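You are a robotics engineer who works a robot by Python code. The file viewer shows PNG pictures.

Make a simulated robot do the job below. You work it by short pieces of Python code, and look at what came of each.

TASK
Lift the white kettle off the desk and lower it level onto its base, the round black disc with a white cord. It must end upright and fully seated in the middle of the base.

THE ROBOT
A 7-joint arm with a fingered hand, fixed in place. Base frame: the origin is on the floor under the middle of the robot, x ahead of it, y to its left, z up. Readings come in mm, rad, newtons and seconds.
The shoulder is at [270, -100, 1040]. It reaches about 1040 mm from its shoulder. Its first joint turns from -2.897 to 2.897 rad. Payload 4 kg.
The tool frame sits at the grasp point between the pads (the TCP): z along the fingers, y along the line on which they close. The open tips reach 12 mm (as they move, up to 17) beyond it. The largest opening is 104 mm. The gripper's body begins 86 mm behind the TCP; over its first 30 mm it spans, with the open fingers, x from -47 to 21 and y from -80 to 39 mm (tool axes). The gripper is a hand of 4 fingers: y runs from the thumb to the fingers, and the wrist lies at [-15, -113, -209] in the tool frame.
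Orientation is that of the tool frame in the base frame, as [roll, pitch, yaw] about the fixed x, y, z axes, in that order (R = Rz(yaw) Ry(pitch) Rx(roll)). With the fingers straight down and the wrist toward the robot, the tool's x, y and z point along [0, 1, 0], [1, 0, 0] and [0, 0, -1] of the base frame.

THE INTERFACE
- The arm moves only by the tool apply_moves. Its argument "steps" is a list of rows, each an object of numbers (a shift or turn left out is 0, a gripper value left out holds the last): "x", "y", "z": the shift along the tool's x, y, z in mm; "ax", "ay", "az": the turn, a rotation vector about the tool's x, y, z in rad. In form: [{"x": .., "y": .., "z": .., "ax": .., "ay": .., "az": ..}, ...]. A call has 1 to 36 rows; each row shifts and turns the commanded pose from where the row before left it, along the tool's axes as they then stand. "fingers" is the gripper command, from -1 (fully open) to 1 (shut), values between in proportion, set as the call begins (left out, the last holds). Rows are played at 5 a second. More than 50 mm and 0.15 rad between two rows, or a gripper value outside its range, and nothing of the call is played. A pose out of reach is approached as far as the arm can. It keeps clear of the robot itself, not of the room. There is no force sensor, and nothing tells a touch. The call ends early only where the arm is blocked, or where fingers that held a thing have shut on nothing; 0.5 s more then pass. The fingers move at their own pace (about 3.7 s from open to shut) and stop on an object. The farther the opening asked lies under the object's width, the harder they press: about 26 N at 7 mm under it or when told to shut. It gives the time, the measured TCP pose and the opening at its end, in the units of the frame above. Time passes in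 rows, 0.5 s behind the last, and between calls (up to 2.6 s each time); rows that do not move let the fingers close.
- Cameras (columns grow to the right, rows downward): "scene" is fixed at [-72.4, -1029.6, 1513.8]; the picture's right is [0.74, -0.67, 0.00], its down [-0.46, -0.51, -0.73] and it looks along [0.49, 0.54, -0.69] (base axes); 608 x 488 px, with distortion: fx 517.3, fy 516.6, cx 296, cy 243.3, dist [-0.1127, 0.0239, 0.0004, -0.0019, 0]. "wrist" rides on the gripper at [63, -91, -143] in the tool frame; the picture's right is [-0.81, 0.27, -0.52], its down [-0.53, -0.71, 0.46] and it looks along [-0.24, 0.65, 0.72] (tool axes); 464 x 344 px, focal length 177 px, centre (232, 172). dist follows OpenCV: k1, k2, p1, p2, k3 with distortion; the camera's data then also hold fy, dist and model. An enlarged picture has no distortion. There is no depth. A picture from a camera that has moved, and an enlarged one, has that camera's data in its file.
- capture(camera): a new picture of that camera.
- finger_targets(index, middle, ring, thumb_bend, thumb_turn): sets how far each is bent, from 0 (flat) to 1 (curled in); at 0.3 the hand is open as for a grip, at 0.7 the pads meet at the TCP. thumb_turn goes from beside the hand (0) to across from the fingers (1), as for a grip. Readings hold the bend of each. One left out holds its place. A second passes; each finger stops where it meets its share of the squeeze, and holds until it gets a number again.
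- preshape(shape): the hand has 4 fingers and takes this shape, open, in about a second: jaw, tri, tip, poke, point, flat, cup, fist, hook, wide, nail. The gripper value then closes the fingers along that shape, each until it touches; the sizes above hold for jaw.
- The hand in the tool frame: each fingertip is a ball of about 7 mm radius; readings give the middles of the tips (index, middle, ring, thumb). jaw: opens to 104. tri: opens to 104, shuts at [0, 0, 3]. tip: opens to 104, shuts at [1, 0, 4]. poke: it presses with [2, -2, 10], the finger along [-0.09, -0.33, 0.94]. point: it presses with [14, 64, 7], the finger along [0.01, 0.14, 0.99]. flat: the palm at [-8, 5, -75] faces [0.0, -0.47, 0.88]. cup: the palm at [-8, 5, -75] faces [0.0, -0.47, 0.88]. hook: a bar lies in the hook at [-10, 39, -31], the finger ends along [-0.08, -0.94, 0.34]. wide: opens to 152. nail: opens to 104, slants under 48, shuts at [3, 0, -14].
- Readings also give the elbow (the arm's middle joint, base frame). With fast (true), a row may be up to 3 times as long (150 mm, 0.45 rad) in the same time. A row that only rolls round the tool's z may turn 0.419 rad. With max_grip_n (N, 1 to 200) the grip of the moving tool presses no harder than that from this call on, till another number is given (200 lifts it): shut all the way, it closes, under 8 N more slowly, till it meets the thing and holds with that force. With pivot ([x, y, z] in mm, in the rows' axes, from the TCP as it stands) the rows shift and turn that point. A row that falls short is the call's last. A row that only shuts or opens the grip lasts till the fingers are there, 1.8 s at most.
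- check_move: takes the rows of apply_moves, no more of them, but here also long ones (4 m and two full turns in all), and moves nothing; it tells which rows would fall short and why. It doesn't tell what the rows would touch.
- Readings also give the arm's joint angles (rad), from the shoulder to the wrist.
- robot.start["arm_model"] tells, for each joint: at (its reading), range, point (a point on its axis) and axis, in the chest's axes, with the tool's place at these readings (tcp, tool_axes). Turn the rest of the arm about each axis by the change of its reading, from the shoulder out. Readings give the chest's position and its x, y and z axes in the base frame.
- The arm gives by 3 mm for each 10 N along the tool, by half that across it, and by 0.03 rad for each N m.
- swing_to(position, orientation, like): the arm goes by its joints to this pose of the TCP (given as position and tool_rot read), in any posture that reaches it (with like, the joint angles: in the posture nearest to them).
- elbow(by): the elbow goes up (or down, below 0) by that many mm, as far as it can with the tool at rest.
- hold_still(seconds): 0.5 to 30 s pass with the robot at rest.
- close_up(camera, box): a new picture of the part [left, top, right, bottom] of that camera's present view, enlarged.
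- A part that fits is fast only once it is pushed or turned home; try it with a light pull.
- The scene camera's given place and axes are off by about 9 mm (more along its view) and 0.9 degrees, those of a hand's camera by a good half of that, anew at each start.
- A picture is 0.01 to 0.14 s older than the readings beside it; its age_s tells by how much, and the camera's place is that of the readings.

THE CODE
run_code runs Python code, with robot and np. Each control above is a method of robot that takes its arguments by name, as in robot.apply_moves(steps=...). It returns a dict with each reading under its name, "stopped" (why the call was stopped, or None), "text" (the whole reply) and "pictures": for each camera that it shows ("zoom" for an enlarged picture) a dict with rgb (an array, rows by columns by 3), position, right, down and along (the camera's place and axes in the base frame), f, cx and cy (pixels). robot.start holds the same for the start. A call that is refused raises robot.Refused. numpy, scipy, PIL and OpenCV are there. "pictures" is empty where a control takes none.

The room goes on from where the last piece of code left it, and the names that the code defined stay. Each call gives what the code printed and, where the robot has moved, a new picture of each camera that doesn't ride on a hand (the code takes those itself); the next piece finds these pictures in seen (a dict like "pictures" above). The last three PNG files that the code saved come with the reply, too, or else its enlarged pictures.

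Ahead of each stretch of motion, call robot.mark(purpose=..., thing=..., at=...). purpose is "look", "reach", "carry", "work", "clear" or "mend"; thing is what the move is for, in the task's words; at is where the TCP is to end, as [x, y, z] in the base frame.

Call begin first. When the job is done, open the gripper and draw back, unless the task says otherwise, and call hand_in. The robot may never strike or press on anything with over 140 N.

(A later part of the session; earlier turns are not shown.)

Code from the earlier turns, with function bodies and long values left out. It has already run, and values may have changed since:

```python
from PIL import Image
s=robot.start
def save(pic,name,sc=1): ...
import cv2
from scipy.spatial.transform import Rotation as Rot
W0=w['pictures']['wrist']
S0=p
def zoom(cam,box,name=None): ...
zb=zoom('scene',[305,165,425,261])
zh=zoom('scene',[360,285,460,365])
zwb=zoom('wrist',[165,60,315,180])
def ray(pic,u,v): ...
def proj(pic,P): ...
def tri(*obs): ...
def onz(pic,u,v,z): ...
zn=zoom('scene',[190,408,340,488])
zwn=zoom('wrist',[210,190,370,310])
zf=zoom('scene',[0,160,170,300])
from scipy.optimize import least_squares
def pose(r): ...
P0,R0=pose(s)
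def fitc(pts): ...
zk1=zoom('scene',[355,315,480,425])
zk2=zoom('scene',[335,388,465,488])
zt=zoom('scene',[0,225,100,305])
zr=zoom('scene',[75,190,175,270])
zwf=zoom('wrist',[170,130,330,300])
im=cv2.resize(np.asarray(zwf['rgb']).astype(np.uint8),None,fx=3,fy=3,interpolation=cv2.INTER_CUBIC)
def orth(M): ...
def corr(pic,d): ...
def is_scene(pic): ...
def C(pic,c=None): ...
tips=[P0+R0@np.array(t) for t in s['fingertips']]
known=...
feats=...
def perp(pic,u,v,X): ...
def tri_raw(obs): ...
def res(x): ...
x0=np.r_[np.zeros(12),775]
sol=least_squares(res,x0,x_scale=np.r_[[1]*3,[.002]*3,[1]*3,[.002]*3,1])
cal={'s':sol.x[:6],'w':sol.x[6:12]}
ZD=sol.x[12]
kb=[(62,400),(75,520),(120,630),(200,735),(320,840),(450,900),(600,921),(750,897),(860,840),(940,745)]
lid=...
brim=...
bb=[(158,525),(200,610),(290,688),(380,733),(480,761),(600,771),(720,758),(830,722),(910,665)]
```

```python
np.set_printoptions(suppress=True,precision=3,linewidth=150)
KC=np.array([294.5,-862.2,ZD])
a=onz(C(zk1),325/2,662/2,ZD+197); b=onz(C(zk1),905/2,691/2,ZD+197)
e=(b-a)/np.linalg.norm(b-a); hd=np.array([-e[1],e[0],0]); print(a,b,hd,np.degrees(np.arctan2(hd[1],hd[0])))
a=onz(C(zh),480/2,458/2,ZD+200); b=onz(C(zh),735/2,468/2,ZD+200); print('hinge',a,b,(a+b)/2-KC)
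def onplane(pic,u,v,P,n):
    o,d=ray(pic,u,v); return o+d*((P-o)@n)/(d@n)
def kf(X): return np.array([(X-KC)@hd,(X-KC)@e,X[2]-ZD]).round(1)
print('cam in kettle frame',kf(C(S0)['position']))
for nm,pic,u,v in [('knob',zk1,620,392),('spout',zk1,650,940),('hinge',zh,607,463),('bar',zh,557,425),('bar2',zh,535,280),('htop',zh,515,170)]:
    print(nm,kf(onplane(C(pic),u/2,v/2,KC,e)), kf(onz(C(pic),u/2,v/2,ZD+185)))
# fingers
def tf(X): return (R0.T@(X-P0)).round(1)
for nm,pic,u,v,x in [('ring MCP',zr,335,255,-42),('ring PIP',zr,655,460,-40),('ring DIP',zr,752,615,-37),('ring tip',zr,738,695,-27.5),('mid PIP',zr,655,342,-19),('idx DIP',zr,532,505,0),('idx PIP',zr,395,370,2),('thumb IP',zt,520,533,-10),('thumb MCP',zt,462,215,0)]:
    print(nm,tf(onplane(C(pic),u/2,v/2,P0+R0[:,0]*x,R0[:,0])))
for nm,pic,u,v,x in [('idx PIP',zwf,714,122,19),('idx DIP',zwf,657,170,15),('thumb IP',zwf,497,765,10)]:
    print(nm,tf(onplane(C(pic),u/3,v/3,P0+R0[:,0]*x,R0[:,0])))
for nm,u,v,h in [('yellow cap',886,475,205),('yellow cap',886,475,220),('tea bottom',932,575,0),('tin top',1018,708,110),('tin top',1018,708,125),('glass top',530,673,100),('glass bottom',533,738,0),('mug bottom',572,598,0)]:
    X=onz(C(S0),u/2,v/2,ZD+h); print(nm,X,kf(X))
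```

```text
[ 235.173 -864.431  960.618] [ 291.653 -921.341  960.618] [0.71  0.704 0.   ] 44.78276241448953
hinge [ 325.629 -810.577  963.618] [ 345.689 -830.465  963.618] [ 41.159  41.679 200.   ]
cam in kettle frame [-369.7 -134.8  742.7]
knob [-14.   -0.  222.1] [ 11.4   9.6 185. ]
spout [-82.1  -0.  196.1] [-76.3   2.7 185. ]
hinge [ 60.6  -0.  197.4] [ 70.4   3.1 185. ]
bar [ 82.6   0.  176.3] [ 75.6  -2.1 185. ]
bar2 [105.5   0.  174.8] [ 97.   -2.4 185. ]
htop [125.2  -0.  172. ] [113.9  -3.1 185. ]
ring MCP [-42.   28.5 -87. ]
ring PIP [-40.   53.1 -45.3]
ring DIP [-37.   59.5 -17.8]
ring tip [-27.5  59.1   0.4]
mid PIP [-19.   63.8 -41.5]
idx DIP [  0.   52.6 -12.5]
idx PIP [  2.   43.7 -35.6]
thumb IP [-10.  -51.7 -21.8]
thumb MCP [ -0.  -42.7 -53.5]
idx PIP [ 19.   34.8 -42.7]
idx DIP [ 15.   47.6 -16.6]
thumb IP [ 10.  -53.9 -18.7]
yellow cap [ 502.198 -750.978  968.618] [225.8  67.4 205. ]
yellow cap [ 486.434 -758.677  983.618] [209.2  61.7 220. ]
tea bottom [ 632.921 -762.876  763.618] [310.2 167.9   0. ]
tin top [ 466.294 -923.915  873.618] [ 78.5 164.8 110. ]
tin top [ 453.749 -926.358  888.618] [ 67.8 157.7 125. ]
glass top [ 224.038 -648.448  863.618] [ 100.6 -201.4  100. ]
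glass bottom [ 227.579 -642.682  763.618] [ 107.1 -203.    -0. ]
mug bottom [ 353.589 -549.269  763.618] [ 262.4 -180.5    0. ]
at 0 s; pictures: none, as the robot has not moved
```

```python
am=s['arm_model']; CP=np.array(s['chest position']); CA=np.array(s['chest axes']).T
q0=np.array(am['at']); RNG=np.array(am['range'])
PT=np.array(am['point'])@CA.T+CP; AX=np.array(am['axis'])@CA.T; AX/=np.linalg.norm(AX,axis=1)[:,None]
TC=CA@np.array(am['tcp'])+CP; TA=orth(CA@np.array(am['tool_axes']).T)
def fk(q):
    R=np.eye(3); t=np.zeros(3); pts=[]
    for i in range(7):
        pts.append(R@PT[i]+t)
        Ri=Rot.from_rotvec(AX[i]*(q[i]-q0[i])).as_matrix(); ti=PT[i]-Ri@PT[i]
        t=R@ti+t; R=R@Ri
    return R@TC+t,R@TA,np.array(pts)
def ik(P,R,qi,qn=None,wn=0.5):
    qn=qi if qn is None else qn
    def f(q):
        p,r,_=fk(q); return np.r_[p-P,300*Rot.from_matrix(r@R.T).as_rotvec(),wn*(q-qn)]
    so=least_squares(f,np.clip(qi,RNG[:,0]+1e-3,RNG[:,1]-1e-3),bounds=(RNG[:,0],RNG[:,1]))
    return so.x,np.linalg.norm(so.fun[:6])
print([tf(x) for x in PT[4:]],R0.T@AX[6])
UP=np.array([0,0,1.])
def K(u,ee,z): return KC+u*hd+ee*e+z*UP
def Rgrasp(ang=0):
    # ang>0: hand direction turned from -u toward +e
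    a=np.radians(ang); l=-hd*np.cos(a)+e*np.sin(a); n=np.cross(UP,l)
    return orth(np.array([UP,0.882*l-0.471*n,0.471*l+0.882*n]).T)
Rg=Rgrasp(5); Pg=K(115,0,130)-Rg@np.array([-10,30,-48])
print(Pg,Rg,Rot.from_matrix(Rg@R0.T).as_rotvec())
q=q0.copy(); rv=Rot.from_matrix(Rg@R0.T).as_rotvec()
Ppre=Pg-e*70+UP*60+hd*20
for t in np.linspace(0,1,21):
    P=P0+(Ppre-P0)*t; R=Rot.from_rotvec(rv*t).as_matrix()@R0
    q,er=ik(P,R,q); pts=fk(q)[2]
    print(round(t,2),q.round(2),round(er,2),pts[3].round(),pts[5].round())
print('platform corner',tri((C(S0),392/2,372/2),(C(W0),297/2,161/2)),tri((C(S0),213/2,462/2),(C(W0),166/2,240/2)))
```

```text
[array([ 160. ,   21.7, -337.3]), array([ -13.5, -116.1, -209.7]), array([ -13.7,  -73.8, -154. ])] [-0.002  0.604  0.797]
[ 421.735 -814.714  903.618] [[ 0.    -0.929  0.369]
 [ 0.    -0.369 -0.929]
 [ 1.     0.     0.   ]] [ 0.382 -2.014 -2.017]
0.0 [ 2.23  0.39 -0.01  1.7   0.5   1.49 -2.39] 0.0 [ 147. -259. 1416.] [ -67. -530. 1262.]
0.05 [ 2.23  0.42 -0.    1.71  0.6   1.5  -2.32] 0.0 [ 140. -266. 1410.] [ -71. -533. 1245.]
0.1 [ 2.24  0.45  0.    1.72  0.7   1.5  -2.26] 0.0 [ 133. -272. 1404.] [ -74. -534. 1226.]
0.15 [ 2.25  0.47  0.01  1.75  0.81  1.49 -2.21] 0.0 [ 127. -278. 1400.] [ -73. -533. 1205.]
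0.2 [ 2.26  0.49  0.02  1.79  0.92  1.47 -2.16] 0.0 [ 122. -282. 1395.] [ -69. -530. 1183.]
0.25 [ 2.26  0.5   0.04  1.83  1.03  1.45 -2.13] 0.0 [ 118. -286. 1392.] [ -62. -525. 1161.]
0.3 [ 2.27  0.52  0.05  1.88  1.15  1.42 -2.11] 0.0 [ 114. -290. 1388.] [ -52. -519. 1137.]
0.35 [ 2.27  0.53  0.07  1.94  1.28  1.39 -2.1 ] 0.0 [ 111. -294. 1384.] [ -37. -513. 1114.]
0.4 [ 2.27  0.55  0.1   2.    1.41  1.36 -2.1 ] 0.0 [ 109. -299. 1380.] [ -19. -506. 1091.]
0.45 [ 2.26  0.57  0.12  2.07  1.56  1.34 -2.11] 0.0 [ 107. -305. 1376.] [   2. -499. 1069.]
0.5 [ 2.25  0.59  0.15  2.13  1.71  1.33 -2.13] 0.0 [ 106. -312. 1371.] [  28. -492. 1047.]
0.55 [ 2.23  0.61  0.19  2.19  1.88  1.33 -2.16] 0.0 [ 106. -322. 1365.] [  57. -486. 1027.]
0.6 [ 2.21  0.64  0.23  2.24  2.06  1.34 -2.19] 0.0 [ 108. -334. 1357.] [  89. -481. 1009.]
0.65 [ 2.18  0.67  0.28  2.29  2.24  1.37 -2.22] 0.0 [ 111. -348. 1348.] [ 124. -478.  993.]
0.7 [ 2.14  0.71  0.33  2.32  2.44  1.41 -2.24] 0.0 [ 117. -364. 1337.] [ 162. -476.  979.]
0.75 [ 2.1   0.75  0.39  2.34  2.63  1.46 -2.26] 0.0 [ 124. -381. 1325.] [ 202. -476.  967.]
0.8 [ 2.05  0.79  0.47  2.34  2.82  1.51 -2.26] 0.0 [ 134. -399. 1311.] [ 243. -479.  958.]
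0.85 [ 2.44  1.26  1.1   2.33  2.86  1.43 -2.86] 0.01 [ -21. -391. 1152.] [ 286. -484.  952.]
0.9 [ 2.41  1.48  1.22  2.28  2.86  1.53 -3.  ] 9.31 [ -22. -410. 1063.] [ 325. -492.  938.]
0.95 [ 2.33  1.59  1.27  2.22  2.86  1.66 -3.  ] 18.88 [   6. -435. 1017.] [ 367. -502.  927.]
1.0 [ 2.24  1.7   1.34  2.15  2.86  1.78 -3.  ] 24.77 [  41. -455.  975.] [ 411. -515.  922.]
platform corner (array([ 361.8, -260.1,  860.1]), [1.3, 1.3]) (array([ 160.1, -255.6,  856.9]), [1.5, 1.5])
at 0 s; pictures: none, as the robot has not moved
```

```python
BC=np.array([642.3,-473.5,ZD])
def Rz(d): return Rot.from_euler('z',d,degrees=True).as_matrix()
for nm,P,R in [('grasp',Pg,Rg)]+[('place%d'%d,BC+Rz(d)@(Pg-KC)+UP*12,Rz(d)@Rg) for d in (0,20,40,60)]:
    for qi in ([1.2,0.8,0,2.1,0.5,-1.4,0.9],[1.2,0.8,0,2.1,-2.6,1.4,-2.3],[0.7,1.0,-0.6,2.1,0.5,-1.4,0.9],[1.7,1.0,0.6,2.1,0.5,-1.4,0.9]):
        q,er=ik(P,R,np.array(qi)); pts=fk(q)[2]
        print(nm,q.round(2),round(er,2),pts[3].round(),pts[5].round())
```

```text
grasp [ 1.33  0.99  0.16  1.9   0.59 -1.43  1.32] 0.0 [ 363. -465. 1239.] [ 450. -578.  889.]
grasp [ 1.34  0.99  0.17  1.9  -2.55  1.43 -1.83] 0.0 [ 361. -466. 1238.] [ 450. -578.  889.]
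grasp [ 0.99  1.01 -0.27  1.9   0.73 -1.23  1.58] 0.0 [ 467. -424. 1233.] [ 450. -578.  889.]
grasp [ 1.66  1.1   0.57  1.9   0.4  -1.59  1.03] 0.0 [ 257. -494. 1202.] [ 450. -578.  889.]
place0 [ 0.55  1.07  0.51  1.83  1.41 -1.98  1.22] 0.0 [ 610. -287. 1214.] [ 798. -190.  901.]
place0 [ 0.55  1.06  0.5   1.83 -1.73  1.97 -1.92] 0.0 [ 610. -285. 1215.] [ 798. -190.  901.]
place0 [ 0.24  0.98  0.09  1.83  1.62 -1.67  1.24] 0.0 [ 634. -184. 1242.] [ 798. -190.  901.]
place0 [ 0.58  1.08  0.54  1.83  1.39 -2.01  1.22] 0.0 [ 607. -295. 1210.] [ 798. -190.  901.]
place20 [ 0.57  1.    0.52  2.17  1.17 -1.95  1.37] 0.0 [ 595. -287. 1241.] [ 691. -154.  901.]
place20 [ 0.57  1.    0.52  2.17 -1.98  1.95 -1.77] 0.0 [ 595. -288. 1241.] [ 691. -154.  901.]
place20 [ 0.19  0.9   0.07  2.17  1.34 -1.61  1.48] 0.0 [ 620. -164. 1272.] [ 691. -154.  901.]
place20 [ 0.63  1.02  0.58  2.17  1.13 -2.01  1.34] 0.0 [ 589. -306. 1231.] [ 691. -154.  901.]
place40 [ 0.63  0.97  0.46  2.47  0.81 -2.01  1.48] 0.0 [ 580. -303. 1249.] [ 579. -156.  901.]
place40 [ 0.63  0.97  0.46  2.46 -2.33  2.01 -1.66] 0.0 [ 579. -303. 1249.] [ 579. -156.  901.]
place40 [ 0.27  0.89  0.1   2.47  0.95 -1.76  1.7 ] 0.0 [ 611. -192. 1276.] [ 579. -156.  901.]
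place40 [ 0.63  0.97  0.46  2.47  0.81 -2.01  1.48] 0.0 [ 580. -303. 1249.] [ 579. -156.  901.]
place60 [ 0.35  1.03 -0.07  2.57  0.47 -2.01  1.84] 37.28 [ 629. -233. 1224.] [ 503. -206.  869.]
place60 [ 0.35  1.03 -0.07  2.57 -2.67  2.01 -1.3 ] 37.14 [ 629. -233. 1224.] [ 503. -206.  869.]
place60 [ 0.34  1.03 -0.07  2.57  0.47 -2.01  1.84] 37.28 [ 629. -233. 1224.] [ 503. -206.  869.]
place60 [ 1.77  2.06  1.11  2.57 -0.71 -1.65 -0.18] 37.21 [ 232. -466.  825.] [ 502. -206.  869.]
at 0 s; pictures: none, as the robot has not moved
```

```python
robot.mark(purpose='reach',thing='white kettle',at=[float(x) for x in Pg.round()])
r=robot.preshape(shape='hook'); print(r['text'])
r1=r; P1,R1=pose(r)
zf1=zoom('scene',[0,160,170,300]); save(zf1,'zf1.png',2)
zr1=zoom('scene',[65,185,165,265]); save(zr1,'zr1.png',2)
W1=robot.capture(camera='wrist')['pictures']['wrist']; save(W1,'w1.png',2.5)
```

```text
t: 1.6
position: [46.3, -514.9, 1052.2]
tool_rot: [-3.139, -0.002, 1.57]
opening: 39.9
shape: hook
bend: [0.58, 0.5, 0.54, 0.73, 0.12]
fingertips: [[7.3, 33.9, -15.6], [-9.9, 38.7, -9.5], [-29.8, 33.8, -13.1], [47.8, 49.9, -41.8]]
joint angles: [2.229, 0.394, -0.012, 1.698, 0.496, 1.496, -2.395]
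elbow: [145.2, -256.4, 1415.0]
chest position: [270.1, -2.3, 1038.4]
chest axes: [[1.0, 0.0, -0.0009], [0.0, 1.0, 0.0018], [0.0009, -0.0018, 1.0]]
at 2 s; pictures: scene, zf1.png, zr1.png, w1.png
```

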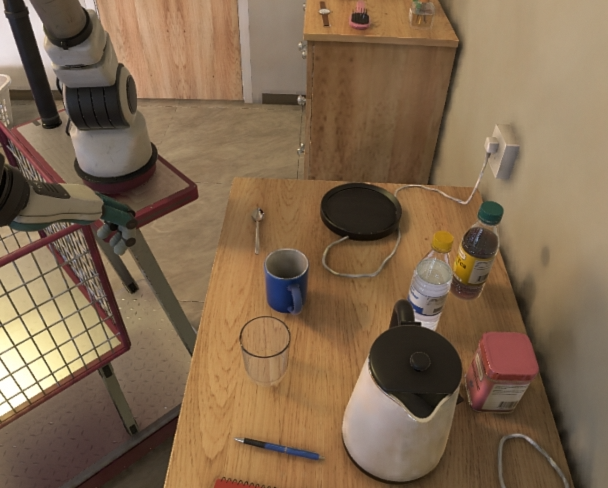

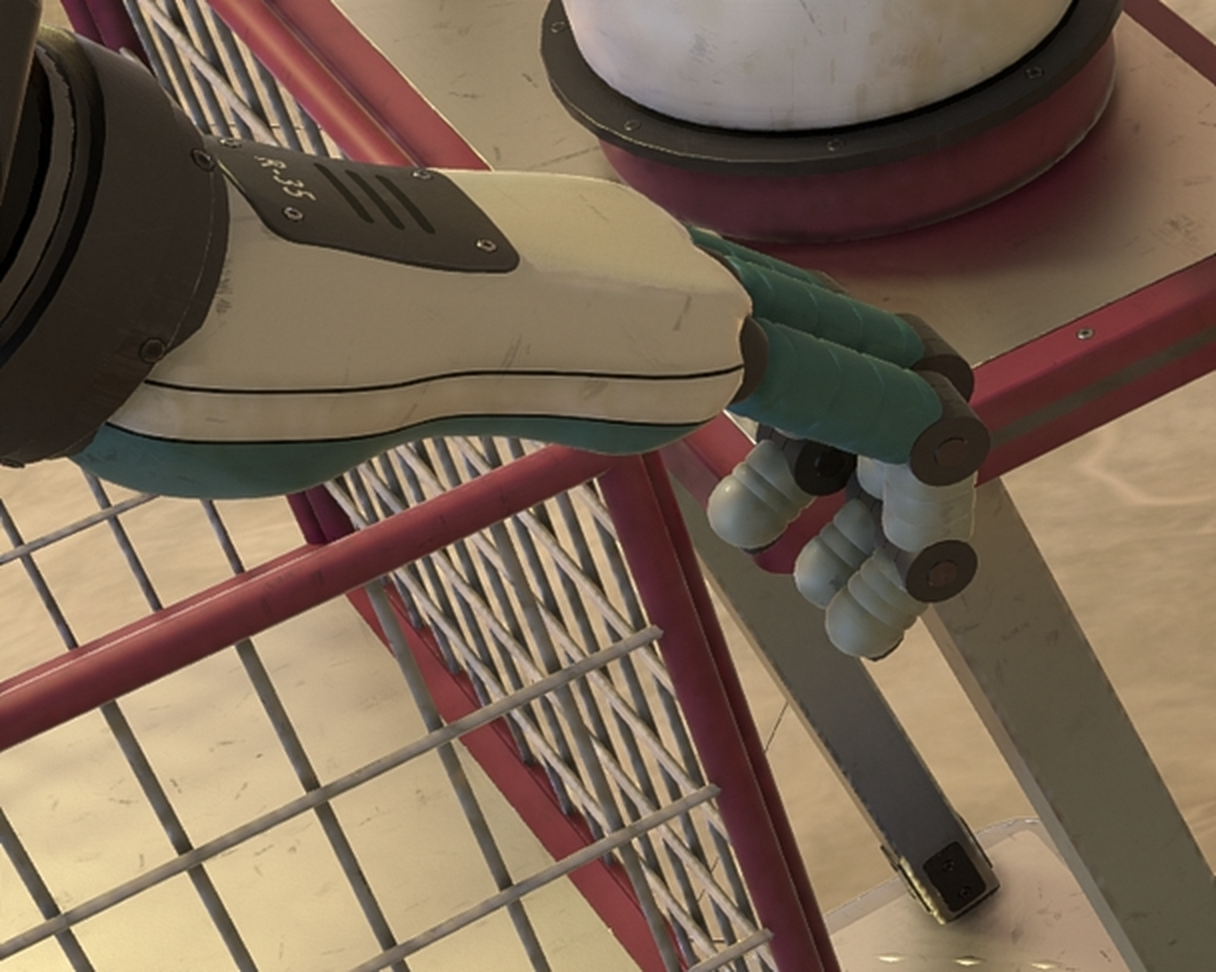

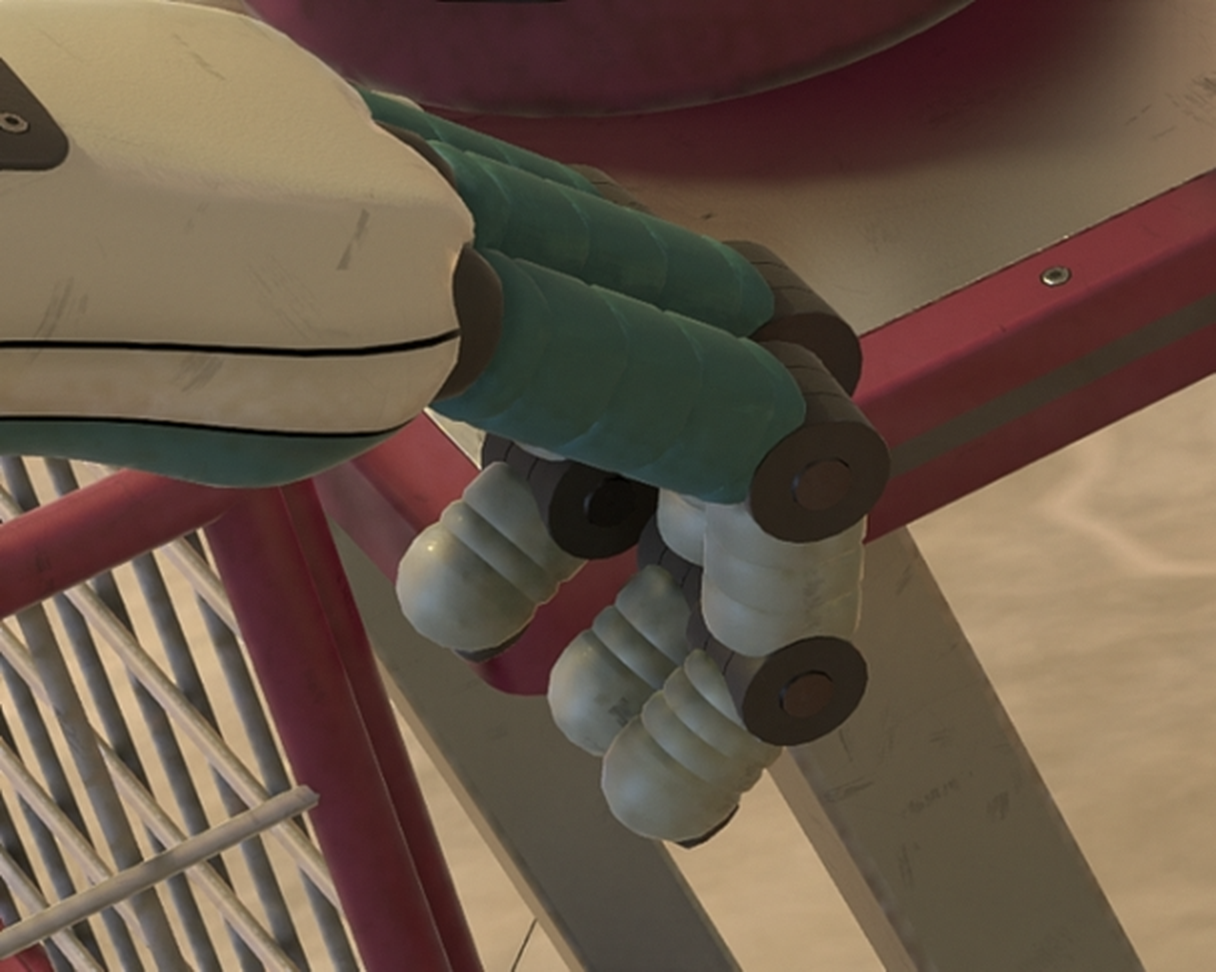

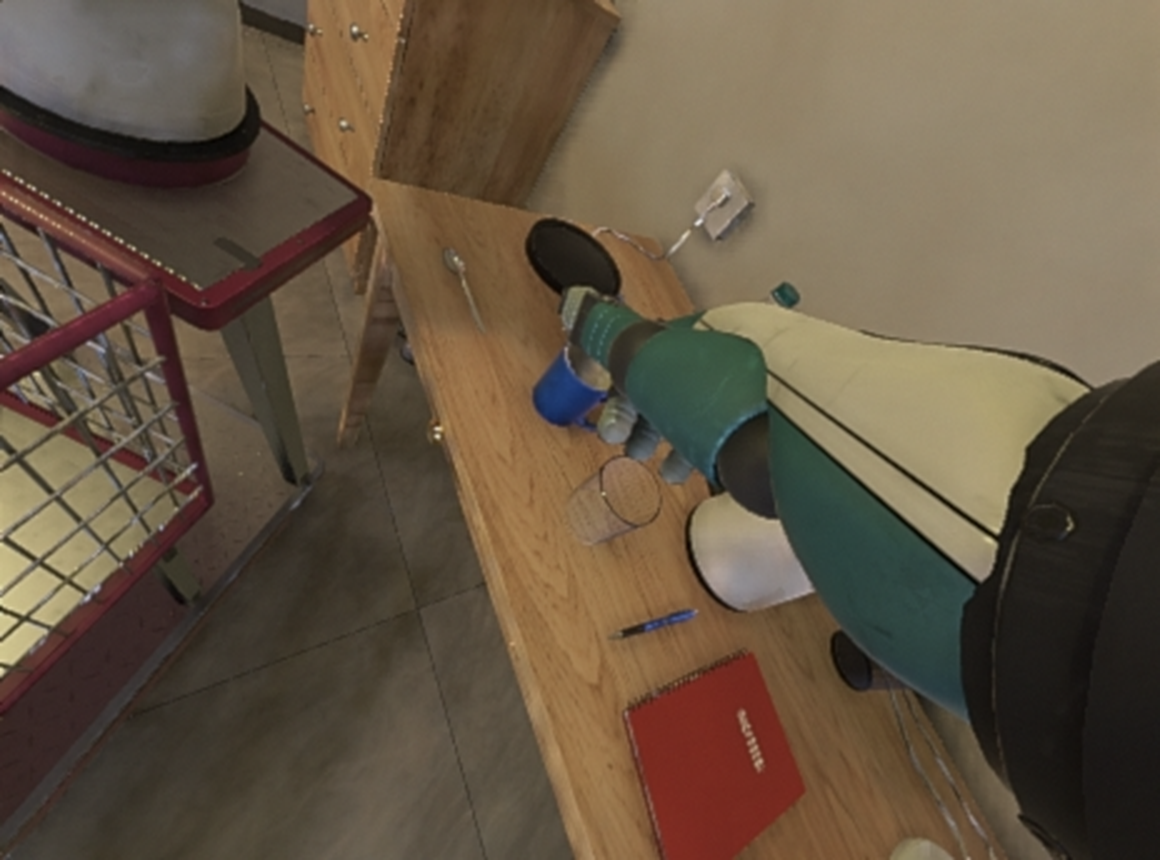

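```python
def tf1(X): return (R1.T@(X-P1))
def ln(t): return np.array([t[0],0.882*t[1]+0.471*t[2],-0.471*t[1]+0.882*t[2]]).round(1)
for nm,pic,u,v,x in [('ring MCP',zr1,462,320,-42),('ring PIP',zr1,822,483,-39),('ring DIP',zr1,806,693,-38),('ring tip',zr1,670,775,-29.8),('mid PIP',zr1,795,372,-19),('idx DIP',zr1,610,502,0),('idx tip',zr1,465,587,7.3)]:
    t=tf1(onplane(C(pic),u/2,v/2,P1+R1[:,0]*x,R1[:,0])); print(nm,t.round(1),ln(t))
print([ln(t) for t in r1['fingertips']], ln([-10,39,-31]), ln([-8,5,-75]))
Stiles=[zoom('scene',[x,y,x+150,y+120]) for x in (160,290,420) for y in (170,270,368)]
W1tiles=[zoom('wrist',b) for b in ([140,60,260,150],[160,130,280,220],[180,190,300,280],[240,190,360,280],[250,254,370,344])]
save(W1tiles[3],'a.png',2); save(W1tiles[2],'b.png',2)
def ortho(pics,z,u0=-250,u1=700,e0=-380,e1=330,sc=1.0,c=None):
    U,E=np.meshgrid(np.arange(u1,u0,-1/sc),np.arange(e0,e1,1/sc),indexing='ij')
    X=(KC0[None]+U.reshape(-1,1)*hd0+E.reshape(-1,1)*e0v); X[:,2]=z
    out=np.zeros(U.shape+(3,),np.uint8); idx=-np.ones(U.shape,int); best=np.zeros(U.shape)
    for i,pic in enumerate(pics):
        pc=C(pic,c); uv=proj(pc,X).reshape(U.shape+(2,)).astype(np.float32); h,w_=pic['rgb'].shape[:2]
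        front=((X-pc['position'])@pc['along']).reshape(U.shape)>0
        m=np.minimum(np.minimum(uv[...,0],w_-1-uv[...,0]),np.minimum(uv[...,1],h-1-uv[...,1]))*front
        im=cv2.remap(np.asarray(pic['rgb']).astype(np.uint8),uv[...,0]-0.5,uv[...,1]-0.5,cv2.INTER_LINEAR)
        k=m>best; out[k]=im[k]; idx[k]=i; best[k]=m[k]
    return out,idx,X.reshape(U.shape+(3,))
KC0=KC.copy(); hd0=hd.copy(); e0v=e.copy()
oS,iS,XX=ortho(Stiles,ZD); oW,iW,_=ortho(W1tiles,ZD)
Image.fromarray(np.hstack([oS,oW])).save('o.png')
```

```text
ring MCP [-42.   28.4 -86.9] [-42.  -15.9 -90. ]
ring PIP [-39.   58.7 -46.8] [-39.   29.7 -68.9]
ring DIP [-38.   51.4 -21.2] [-38.   35.4 -42.9]
ring tip [-29.8  38.  -12. ] [-29.8  27.8 -28.5]
mid PIP [-19.   66.2 -44.7] [-19.   37.4 -70.6]
idx DIP [ -0.   49.8 -23.6] [ -0.   32.7 -44.3]
idx tip [  7.3  34.5 -15.5] [  7.3  23.1 -30. ]
[array([  7.3,  22.6, -29.7]), array([ -9.9,  29.7, -26.6]), array([-29.8,  23.6, -27.5]), array([ 47.8,  24.3, -60.4])] [-10.   19.8 -45.7] [ -8.  -30.9 -68.5]
at 2 s; pictures: a.png, b.png, o.png
```

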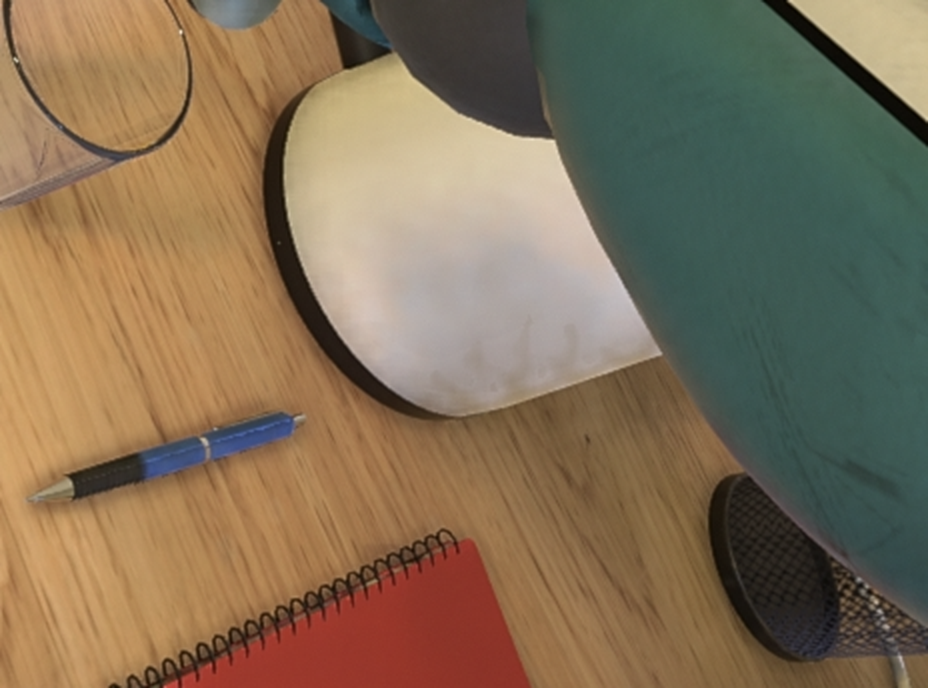

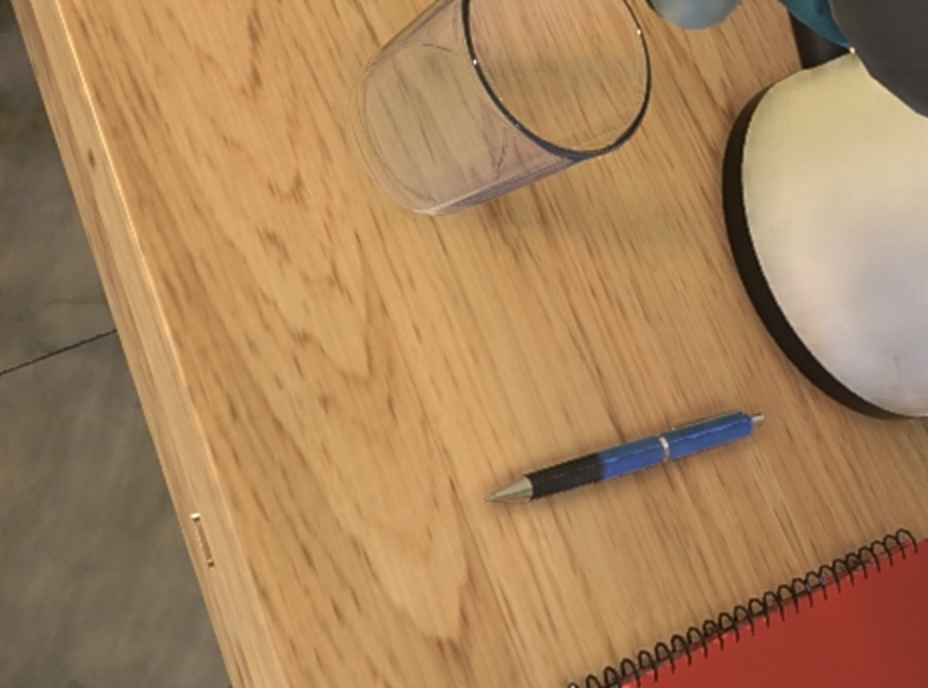

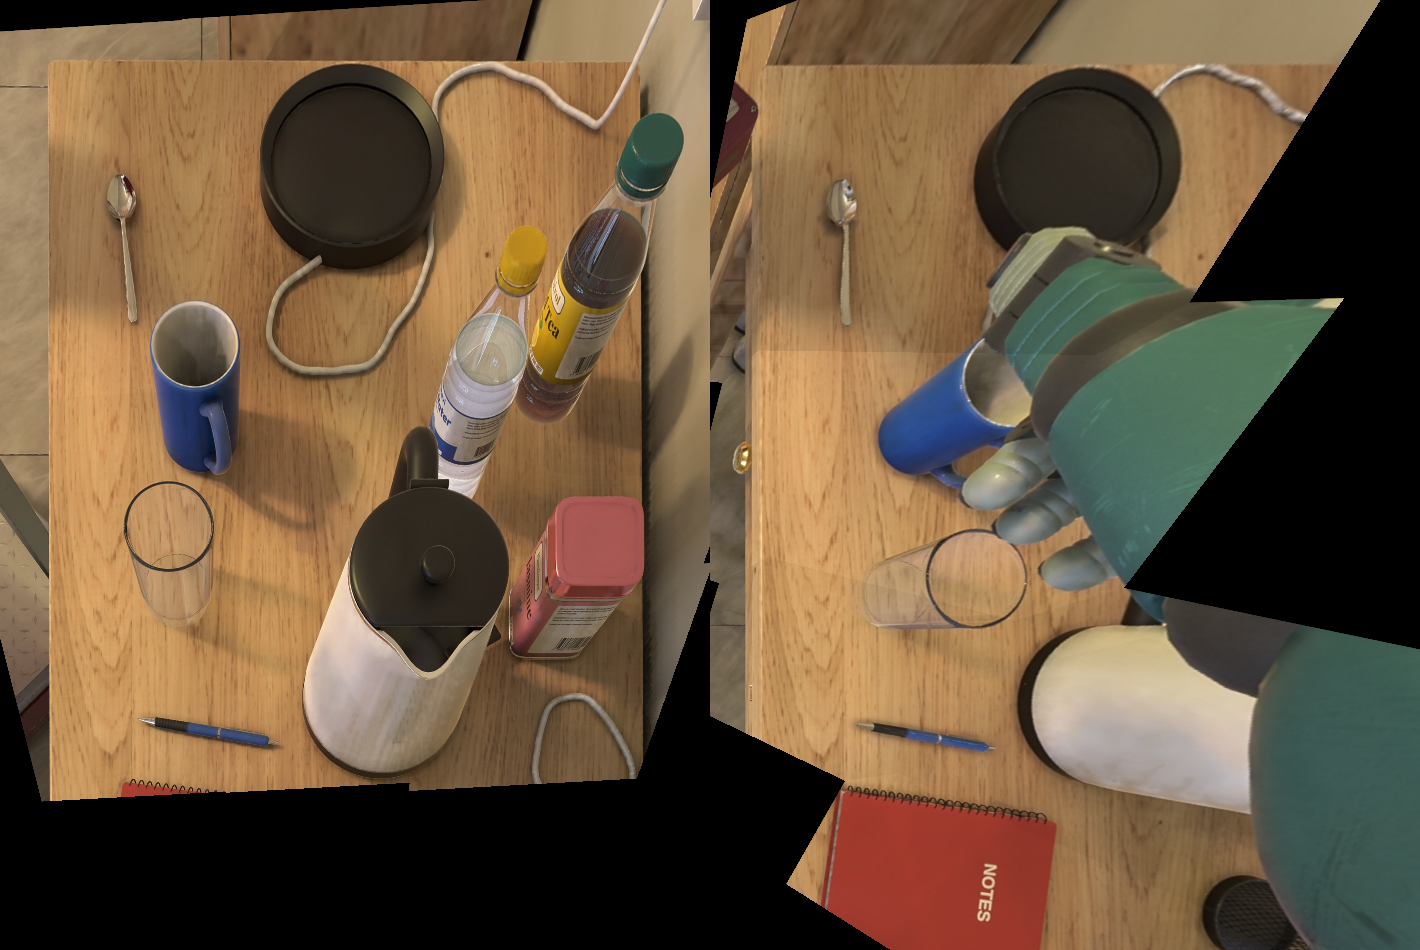

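```python
from scipy.interpolate import CubicSpline
def T(x,l,n): return np.array([x,0.882*l-0.471*n,0.471*l+0.882*n])
objs={'kettle':(K(0,0,0),78,225),'handle':(K(108,0,0),22,192),'water':(K(218,65,0),34,215),'tea':(K(310,168,0),34,205),'tin':(K(75,163,0),52,120),'glass':(K(104,-202,0),41,100),'mug':(K(262,-180,0),42,95),'mugh':(K(205,-165,0),15,85)}
hand_sph=[(T(-10,28,-30),26),(T(-10,30,-65),30),(T(45,15,-60),16),(T(-10,-20,-88),38),(T(-10,-65,-88),42),(np.array([-14,-74,-154]),48),(np.array([-14,-116,-210]),55),(np.array([63,-91,-143]),28)]
def clear(q,extra=()):
    P,R,pts=fk(q); sp=[(P+R@c,rr) for c,rr in hand_sph]+[(pts[3]+(pts[5]-pts[3])*t,55) for t in (0,.3,.6,.8)]
    out={}
    for nm,(c,rr,h) in objs.items():
        out[nm]=min(np.hypot(max(np.linalg.norm(x[:2]-c[:2])-rr,0),max(x[2]-ZD-h,0))-a for x,a in sp)
    return out
def rows_from(poses,P,R):
    rows=[]
    for Pn,Rn in poses:
        d=R.T@(Pn-P); a=Rot.from_matrix(R.T@Rn).as_rotvec()
        rows.append(dict(x=float(d[0]),y=float(d[1]),z=float(d[2]),ax=float(a[0]),ay=float(a[1]),az=float(a[2]))); P,R=Pn,Rn
    return rows
def rowmax(rows): return max(np.linalg.norm([a['x'],a['y'],a['z']]) for a in rows),max(np.linalg.norm([a['ax'],a['ay'],a['az']]) for a in rows)
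Rl=Rgrasp(5); Pl=K(115,0,195)-Rl@T(0,25,40)
ql,er=ik(Pl,Rl,np.array([1.35,0.9,0,2.0,-2.5,1.35,-1.8])); print(Pl,ql,er)
def qpath(t,b6=0.8,b2=0.1):
    q=q0+(ql-q0)*t; q[5]-=b6*np.sin(np.pi*t); q[1]-=b2*np.sin(np.pi*t); return q
for b6,b2 in ((0,0),(0.5,0.1),(0.8,0.15)):
    ts=np.linspace(0,1,11); ps=[fk(qpath(t,b6,b2)) for t in ts]
    print(b6,'len',sum(np.linalg.norm(a[0]-b[0]) for a,b in zip(ps,ps[1:])),'rot',sum(Rot.from_matrix(a[1].T@b[1]).magnitude() for a,b in zip(ps,ps[1:])))
    for t,pp in zip(ts,ps): print(round(t,1),pp[0].round(),(pp[1]@[0,.6,.8]).round(2),pp[2][5].round(),min((round(v),k) for k,v in clear(qpath(t,b6,b2)).items()))
```

```text
[ 361.725 -736.279  958.618] [ 1.317  0.786  0.046  2.224 -2.586  1.475 -1.668] 0.0003620518907314047
0 len 722.6357829917667 rot 3.8370540058342306
0.0 [  44. -514. 1053.] [ 0.6 -0.  -0.8] [ -70. -528. 1262.] (225, 'glass')
0.1 [  40. -469. 1012.] [ 0.43  0.32 -0.85] [ -27. -558. 1223.] (213, 'glass')
0.2 [  21. -439.  993.] [ 0.16  0.57 -0.8 ] [  20. -581. 1185.] (224, 'glass')
0.3 [  -6. -433.  991.] [-0.16  0.7  -0.69] [  70. -596. 1148.] (227, 'glass')
0.4 [ -28. -456. 1000.] [-0.49  0.69 -0.53] [ 121. -603. 1113.] (200, 'glass')
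0.5 [ -34. -504. 1012.] [-0.77  0.52 -0.36] [ 173. -603. 1079.] (164, 'glass')
0.6 [ -13. -571. 1021.] [-0.95  0.24 -0.19] [ 223. -595. 1048.] (131, 'glass')
0.7 [  40. -642. 1021.] [-0.99 -0.12 -0.06] [ 270. -580. 1018.] (104, 'glass')
0.8 [ 125. -702. 1011.] [-0.87 -0.48  0.01] [ 315. -559.  991.] (78, 'mug')
0.9 [ 237. -737.  989.] [-0.62 -0.78  0.03] [ 355. -532.  966.] (53, 'mug')
1.0 [ 362. -736.  959.] [-0.26 -0.97 -0.  ] [ 390. -500.  944.] (21, 'handle')
0.5 len 620.5389283864171 rot 3.5594608291306784
0.0 [  44. -514. 1053.] [ 0.6 -0.  -0.8] [ -70. -528. 1262.] (225, 'glass')
0.1 [  20. -497. 1012.] [ 0.33  0.18 -0.93] [ -23. -553. 1240.] (204, 'glass')
0.2 [  -7. -499.  992.] [ 0.02  0.29 -0.96] [  25. -572. 1217.] (196, 'glass')
0.3 [ -27. -520.  986.] [-0.27  0.3  -0.91] [  74. -586. 1191.] (198, 'glass')
0.4 [ -30. -554.  985.] [-0.52  0.23 -0.82] [ 124. -594. 1162.] (186, 'glass')
0.5 [ -16. -595.  986.] [-0.71  0.1  -0.7 ] [ 174. -597. 1130.] (167, 'glass')
0.6 [  16. -638.  985.] [-0.83 -0.07 -0.55] [ 223. -592. 1095.] (138, 'glass')
0.7 [  67. -682.  984.] [-0.87 -0.3  -0.39] [ 270. -580. 1057.] (106, 'glass')
0.8 [ 142. -721.  981.] [-0.8  -0.55 -0.24] [ 315. -561. 1018.] (80, 'glass')
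0.9 [ 242. -744.  973.] [-0.59 -0.8  -0.1 ] [ 355. -534.  979.] (56, 'kettle')
1.0 [ 362. -736.  959.] [-0.26 -0.97 -0.  ] [ 390. -500.  944.] (21, 'handle')
0.8 len 601.8614910641677 rot 3.5958833385931497
0.0 [  44. -514. 1053.] [ 0.6 -0.  -0.8] [ -70. -528. 1262.] (225, 'glass')
0.1 [   8. -515. 1014.] [ 0.27  0.1  -0.96] [ -22. -550. 1248.] (200, 'glass')
0.2 [ -25. -538. 1002.] [-0.06  0.1  -0.99] [  27. -567. 1232.] (189, 'glass')
0.3 [ -35. -578. 1001.] [-0.32  0.03 -0.95] [  77. -580. 1212.] (182, 'glass')
0.4 [ -19. -621. 1000.] [-0.49 -0.08 -0.87] [ 126. -588. 1187.] (166, 'glass')
0.5 [  15. -656.  991.] [-0.59 -0.18 -0.79] [ 175. -591. 1155.] (142, 'glass')
0.6 [  55. -682.  977.] [-0.67 -0.28 -0.69] [ 223. -589. 1118.] (112, 'glass')
0.7 [ 100. -705.  966.] [-0.73 -0.4  -0.56] [ 270. -579. 1076.] (86, 'glass')
0.8 [ 160. -729.  962.] [-0.72 -0.59 -0.38] [ 315. -561. 1031.] (64, 'glass')
0.9 [ 248. -746.  961.] [-0.57 -0.8  -0.18] [ 355. -535.  986.] (51, 'kettle')
1.0 [ 362. -736.  959.] [-0.26 -0.97 -0.  ] [ 390. -500.  944.] (21, 'handle')
at 2 s; pictures: none, as the robot has not moved
```

```python
Rl=Rgrasp(0); Pl=K(115,0,195)-Rl@T(0,25,60)
ql,er=ik(Pl,Rl,np.array([1.35,0.9,0,2.0,-2.5,1.35,-1.8])); print(Pl,ql,er)
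tt=np.linspace(0,1,201); Rs=[fk(qpath(t,0.55,0.1))[1] for t in tt]
cum=np.r_[0,np.cumsum([Rot.from_matrix(a.T@b).magnitude() for a,b in zip(Rs,Rs[1:])])]
def ease(N,a=3,b=3):
    v=np.ones(N); v[:a]=np.arange(1,a+1)/(a+1); v[N-b:]=np.arange(b,0,-1)/(b+1); return np.cumsum(v)/v.sum()
poses=[]; q=q0.copy()
for f in ease(30,2,3):
    t=np.interp(f*cum[-1],cum,tt); R=fk(qpath(t,0.55,0.1))[1]
    P=P1+(Pl-P1)*np.array([f**2.2,f**1.1,f]); poses.append((P,R))
    q,er=ik(P,R,q,qpath(t,0.55,0.1)); print(P.round(),q.round(2),round(er,1),min((round(v),k) for k,v in clear(q).items()))
poses[-1]=(Pl,Rl)
rows=rows_from(poses,P1,R1); print(rowmax(rows))
print(robot.check_move(steps=rows)['text'])
im=cv2.resize(np.asarray(W1['rgb']).astype(np.uint8),None,fx=2,fy=2)
for X in [K(115,0,z_) for z_ in range(40,180,10)]+[K(u_,0,178) for u_ in range(60,115,10)]+[K(78-z_*.1,0,z_) for z_ in range(0,200,10)]:
    u=proj(W1,P1+R1@Rl.T@(X-Pl))[0]*2; cv2.circle(im,tuple(int(a) for a in u),3,(255,0,0),-1)
Image.fromarray(im).save('a.png')
```

```text
[ 351.607 -721.001  958.618] [ 1.296  0.781  0.059  2.247 -2.47   1.507 -1.674] 0.00034560571501348697
[  46. -517. 1051.] [ 2.21  0.39 -0.01  1.7   0.46  1.48 -2.37] 0.0 (219, 'glass')
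[  47. -520. 1049.] [ 2.18  0.4  -0.    1.68  0.4   1.46 -2.33] 0.0 (213, 'glass')
[  47. -526. 1045.] [ 2.12  0.4   0.01  1.67  0.29  1.43 -2.27] 0.0 (204, 'glass')
[  49. -533. 1042.] [ 2.07  0.4   0.02  1.67  0.18  1.39 -2.23] 0.0 (196, 'glass')
[  51. -540. 1039.] [ 2.02  0.4   0.03  1.67  0.08  1.36 -2.18] 0.0 (187, 'glass')
[  53. -546. 1035.] [ 1.97  0.4   0.04  1.69 -0.03  1.33 -2.15] 0.0 (177, 'glass')
[  57. -554. 1032.] [ 1.92  0.4   0.05  1.7  -0.13  1.29 -2.12] 0.0 (167, 'glass')
[  61. -561. 1028.] [ 1.87  0.4   0.06  1.73 -0.24  1.26 -2.09] 0.0 (158, 'glass')
[  66. -568. 1025.] [ 1.82  0.41  0.07  1.76 -0.34  1.23 -2.07] 0.0 (149, 'glass')
[  72. -575. 1022.] [ 1.78  0.41  0.08  1.79 -0.44  1.2  -2.05] 0.0 (142, 'glass')
[  79. -583. 1018.] [ 1.74  0.42  0.08  1.82 -0.54  1.18 -2.03] 0.0 (135, 'glass')
[  87. -590. 1015.] [ 1.7   0.42  0.09  1.86 -0.64  1.16 -2.02] 0.0 (128, 'glass')
[  96. -598. 1011.] [ 1.67  0.43  0.1   1.89 -0.74  1.15 -2.  ] 0.0 (122, 'glass')
[ 105. -605. 1008.] [ 1.63  0.44  0.11  1.92 -0.84  1.14 -1.99] 0.0 (116, 'glass')
[ 115. -613. 1005.] [ 1.6   0.45  0.12  1.95 -0.94  1.14 -1.98] 0.0 (110, 'glass')
[ 127. -621. 1001.] [ 1.56  0.47  0.12  1.98 -1.03  1.14 -1.97] 0.0 (104, 'glass')
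[ 139. -628.  998.] [ 1.53  0.49  0.13  2.01 -1.13  1.15 -1.96] 0.0 (98, 'glass')
[ 152. -636.  994.] [ 1.49  0.51  0.13  2.04 -1.23  1.17 -1.94] 0.0 (91, 'glass')
[ 166. -644.  991.] [ 1.46  0.53  0.13  2.07 -1.33  1.19 -1.92] 0.0 (85, 'glass')
[ 182. -652.  988.] [ 1.43  0.55  0.13  2.1  -1.44  1.21 -1.9 ] 0.0 (79, 'glass')
[ 198. -660.  984.] [ 1.4   0.57  0.13  2.13 -1.54  1.24 -1.88] 0.0 (74, 'glass')
[ 215. -668.  981.] [ 1.38  0.6   0.12  2.16 -1.65  1.27 -1.85] 0.0 (70, 'glass')
[ 233. -676.  977.] [ 1.35  0.62  0.12  2.19 -1.77  1.3  -1.82] 0.0 (67, 'glass')
[ 252. -684.  974.] [ 1.33  0.65  0.11  2.21 -1.89  1.34 -1.79] 0.0 (65, 'glass')
[ 273. -692.  971.] [ 1.32  0.68  0.11  2.23 -2.01  1.38 -1.76] 0.0 (63, 'glass')
[ 294. -700.  967.] [ 1.31  0.71  0.1   2.25 -2.14  1.42 -1.73] 0.0 (60, 'glass')
[ 316. -709.  964.] [ 1.3   0.74  0.08  2.25 -2.27  1.46 -1.71] 0.0 (52, 'mug')
[ 334. -715.  961.] [ 1.3   0.76  0.07  2.25 -2.37  1.49 -1.69] 0.0 (45, 'mug')
[ 346. -719.  959.] [ 1.3   0.77  0.06  2.25 -2.44  1.5  -1.68] 0.0 (40, 'mug')
[ 352. -721.  959.] [ 1.3   0.78  0.06  2.25 -2.47  1.51 -1.67] 0.0 (38, 'mug')
(np.float64(24.0046395155526), np.float64(0.12676372768603394))
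every row is in reach
fingertips at the last pose, as now bent (base frame): [[313.0, -714.0, 969.0], [311.0, -723.0, 951.0], [314.0, -717.0, 932.0], [290.0, -694.0, 1009.0]]
at 2 s; pictures: scene, a.png
```

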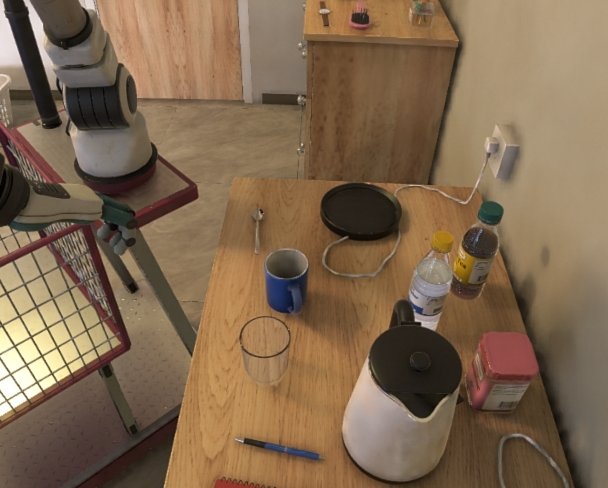

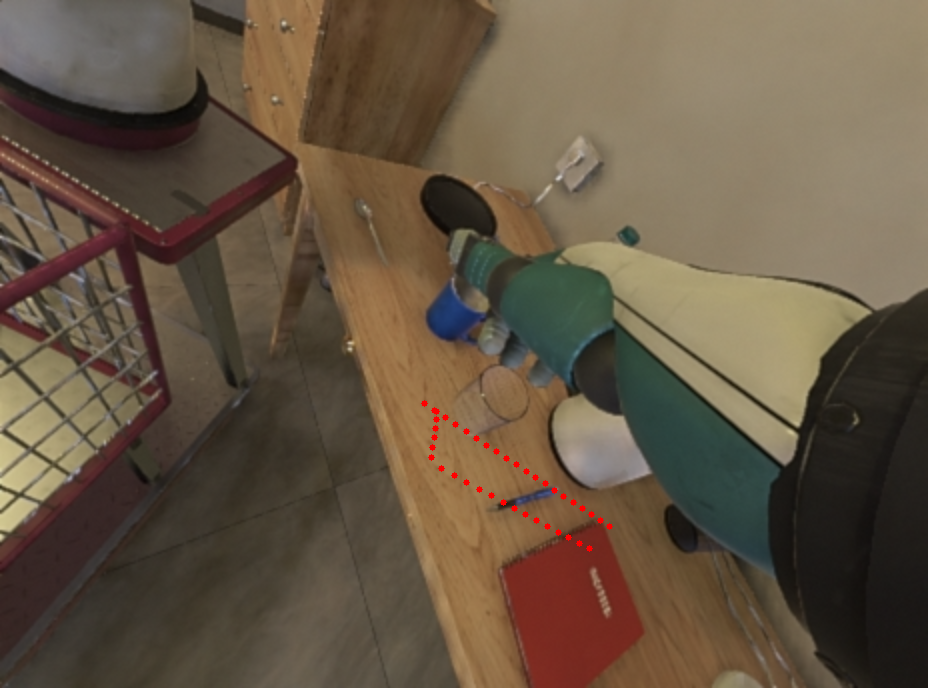

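```python
robot.mark(purpose='reach',thing='white kettle',at=[float(x) for x in Pl.round()])
r=robot.apply_moves(steps=rows); print(r['text']); r2=r; P2,R2=pose(r)
Pc,Rc=Pl.copy(),Rl.copy()
print(P2-Pl,Rot.from_matrix(R2@Rl.T).as_rotvec())
W2=robot.capture(camera='wrist')['pictures']['wrist']; save(W2,'w2.png',2.5)
zw2=zoom('wrist',[170,170,350,305]); save(zw2,'zw2.png',3)
zs2=zoom('scene',[270,220,470,380]); save(zs2,'zs2.png',2)
```

```text
t: 8.6
position: [350.4, -720.1, 961.1]
tool_rot: [-0.647, -1.565, 2.514]
opening: 40.1
shape: hook
bend: [0.6, 0.53, 0.58, 0.34, 0.14]
fingertips: [[7.9, 33.4, -16.8], [-9.9, 36.6, -9.4], [-28.1, 31.6, -16.3], [50.6, 48.8, -41.3]]
joint angles: [1.11, 0.775, -0.164, 2.262, -2.442, 1.415, -1.546]
elbow: [409.1, -394.4, 1312.6]
joints allow a turn about the tool's z of: [3.142, -2.793]
chest position: [270.6, -2.6, 1038.2]
chest axes: [[1.0, 0.0, -0.0014], [0.0, 1.0, 0.0021], [0.0014, -0.0021, 1.0]]
[-1.207  0.901  2.482] [-0.003 -0.005  0.005]
at 9 s; pictures: scene, w2.png, zw2.png, zs2.png
```

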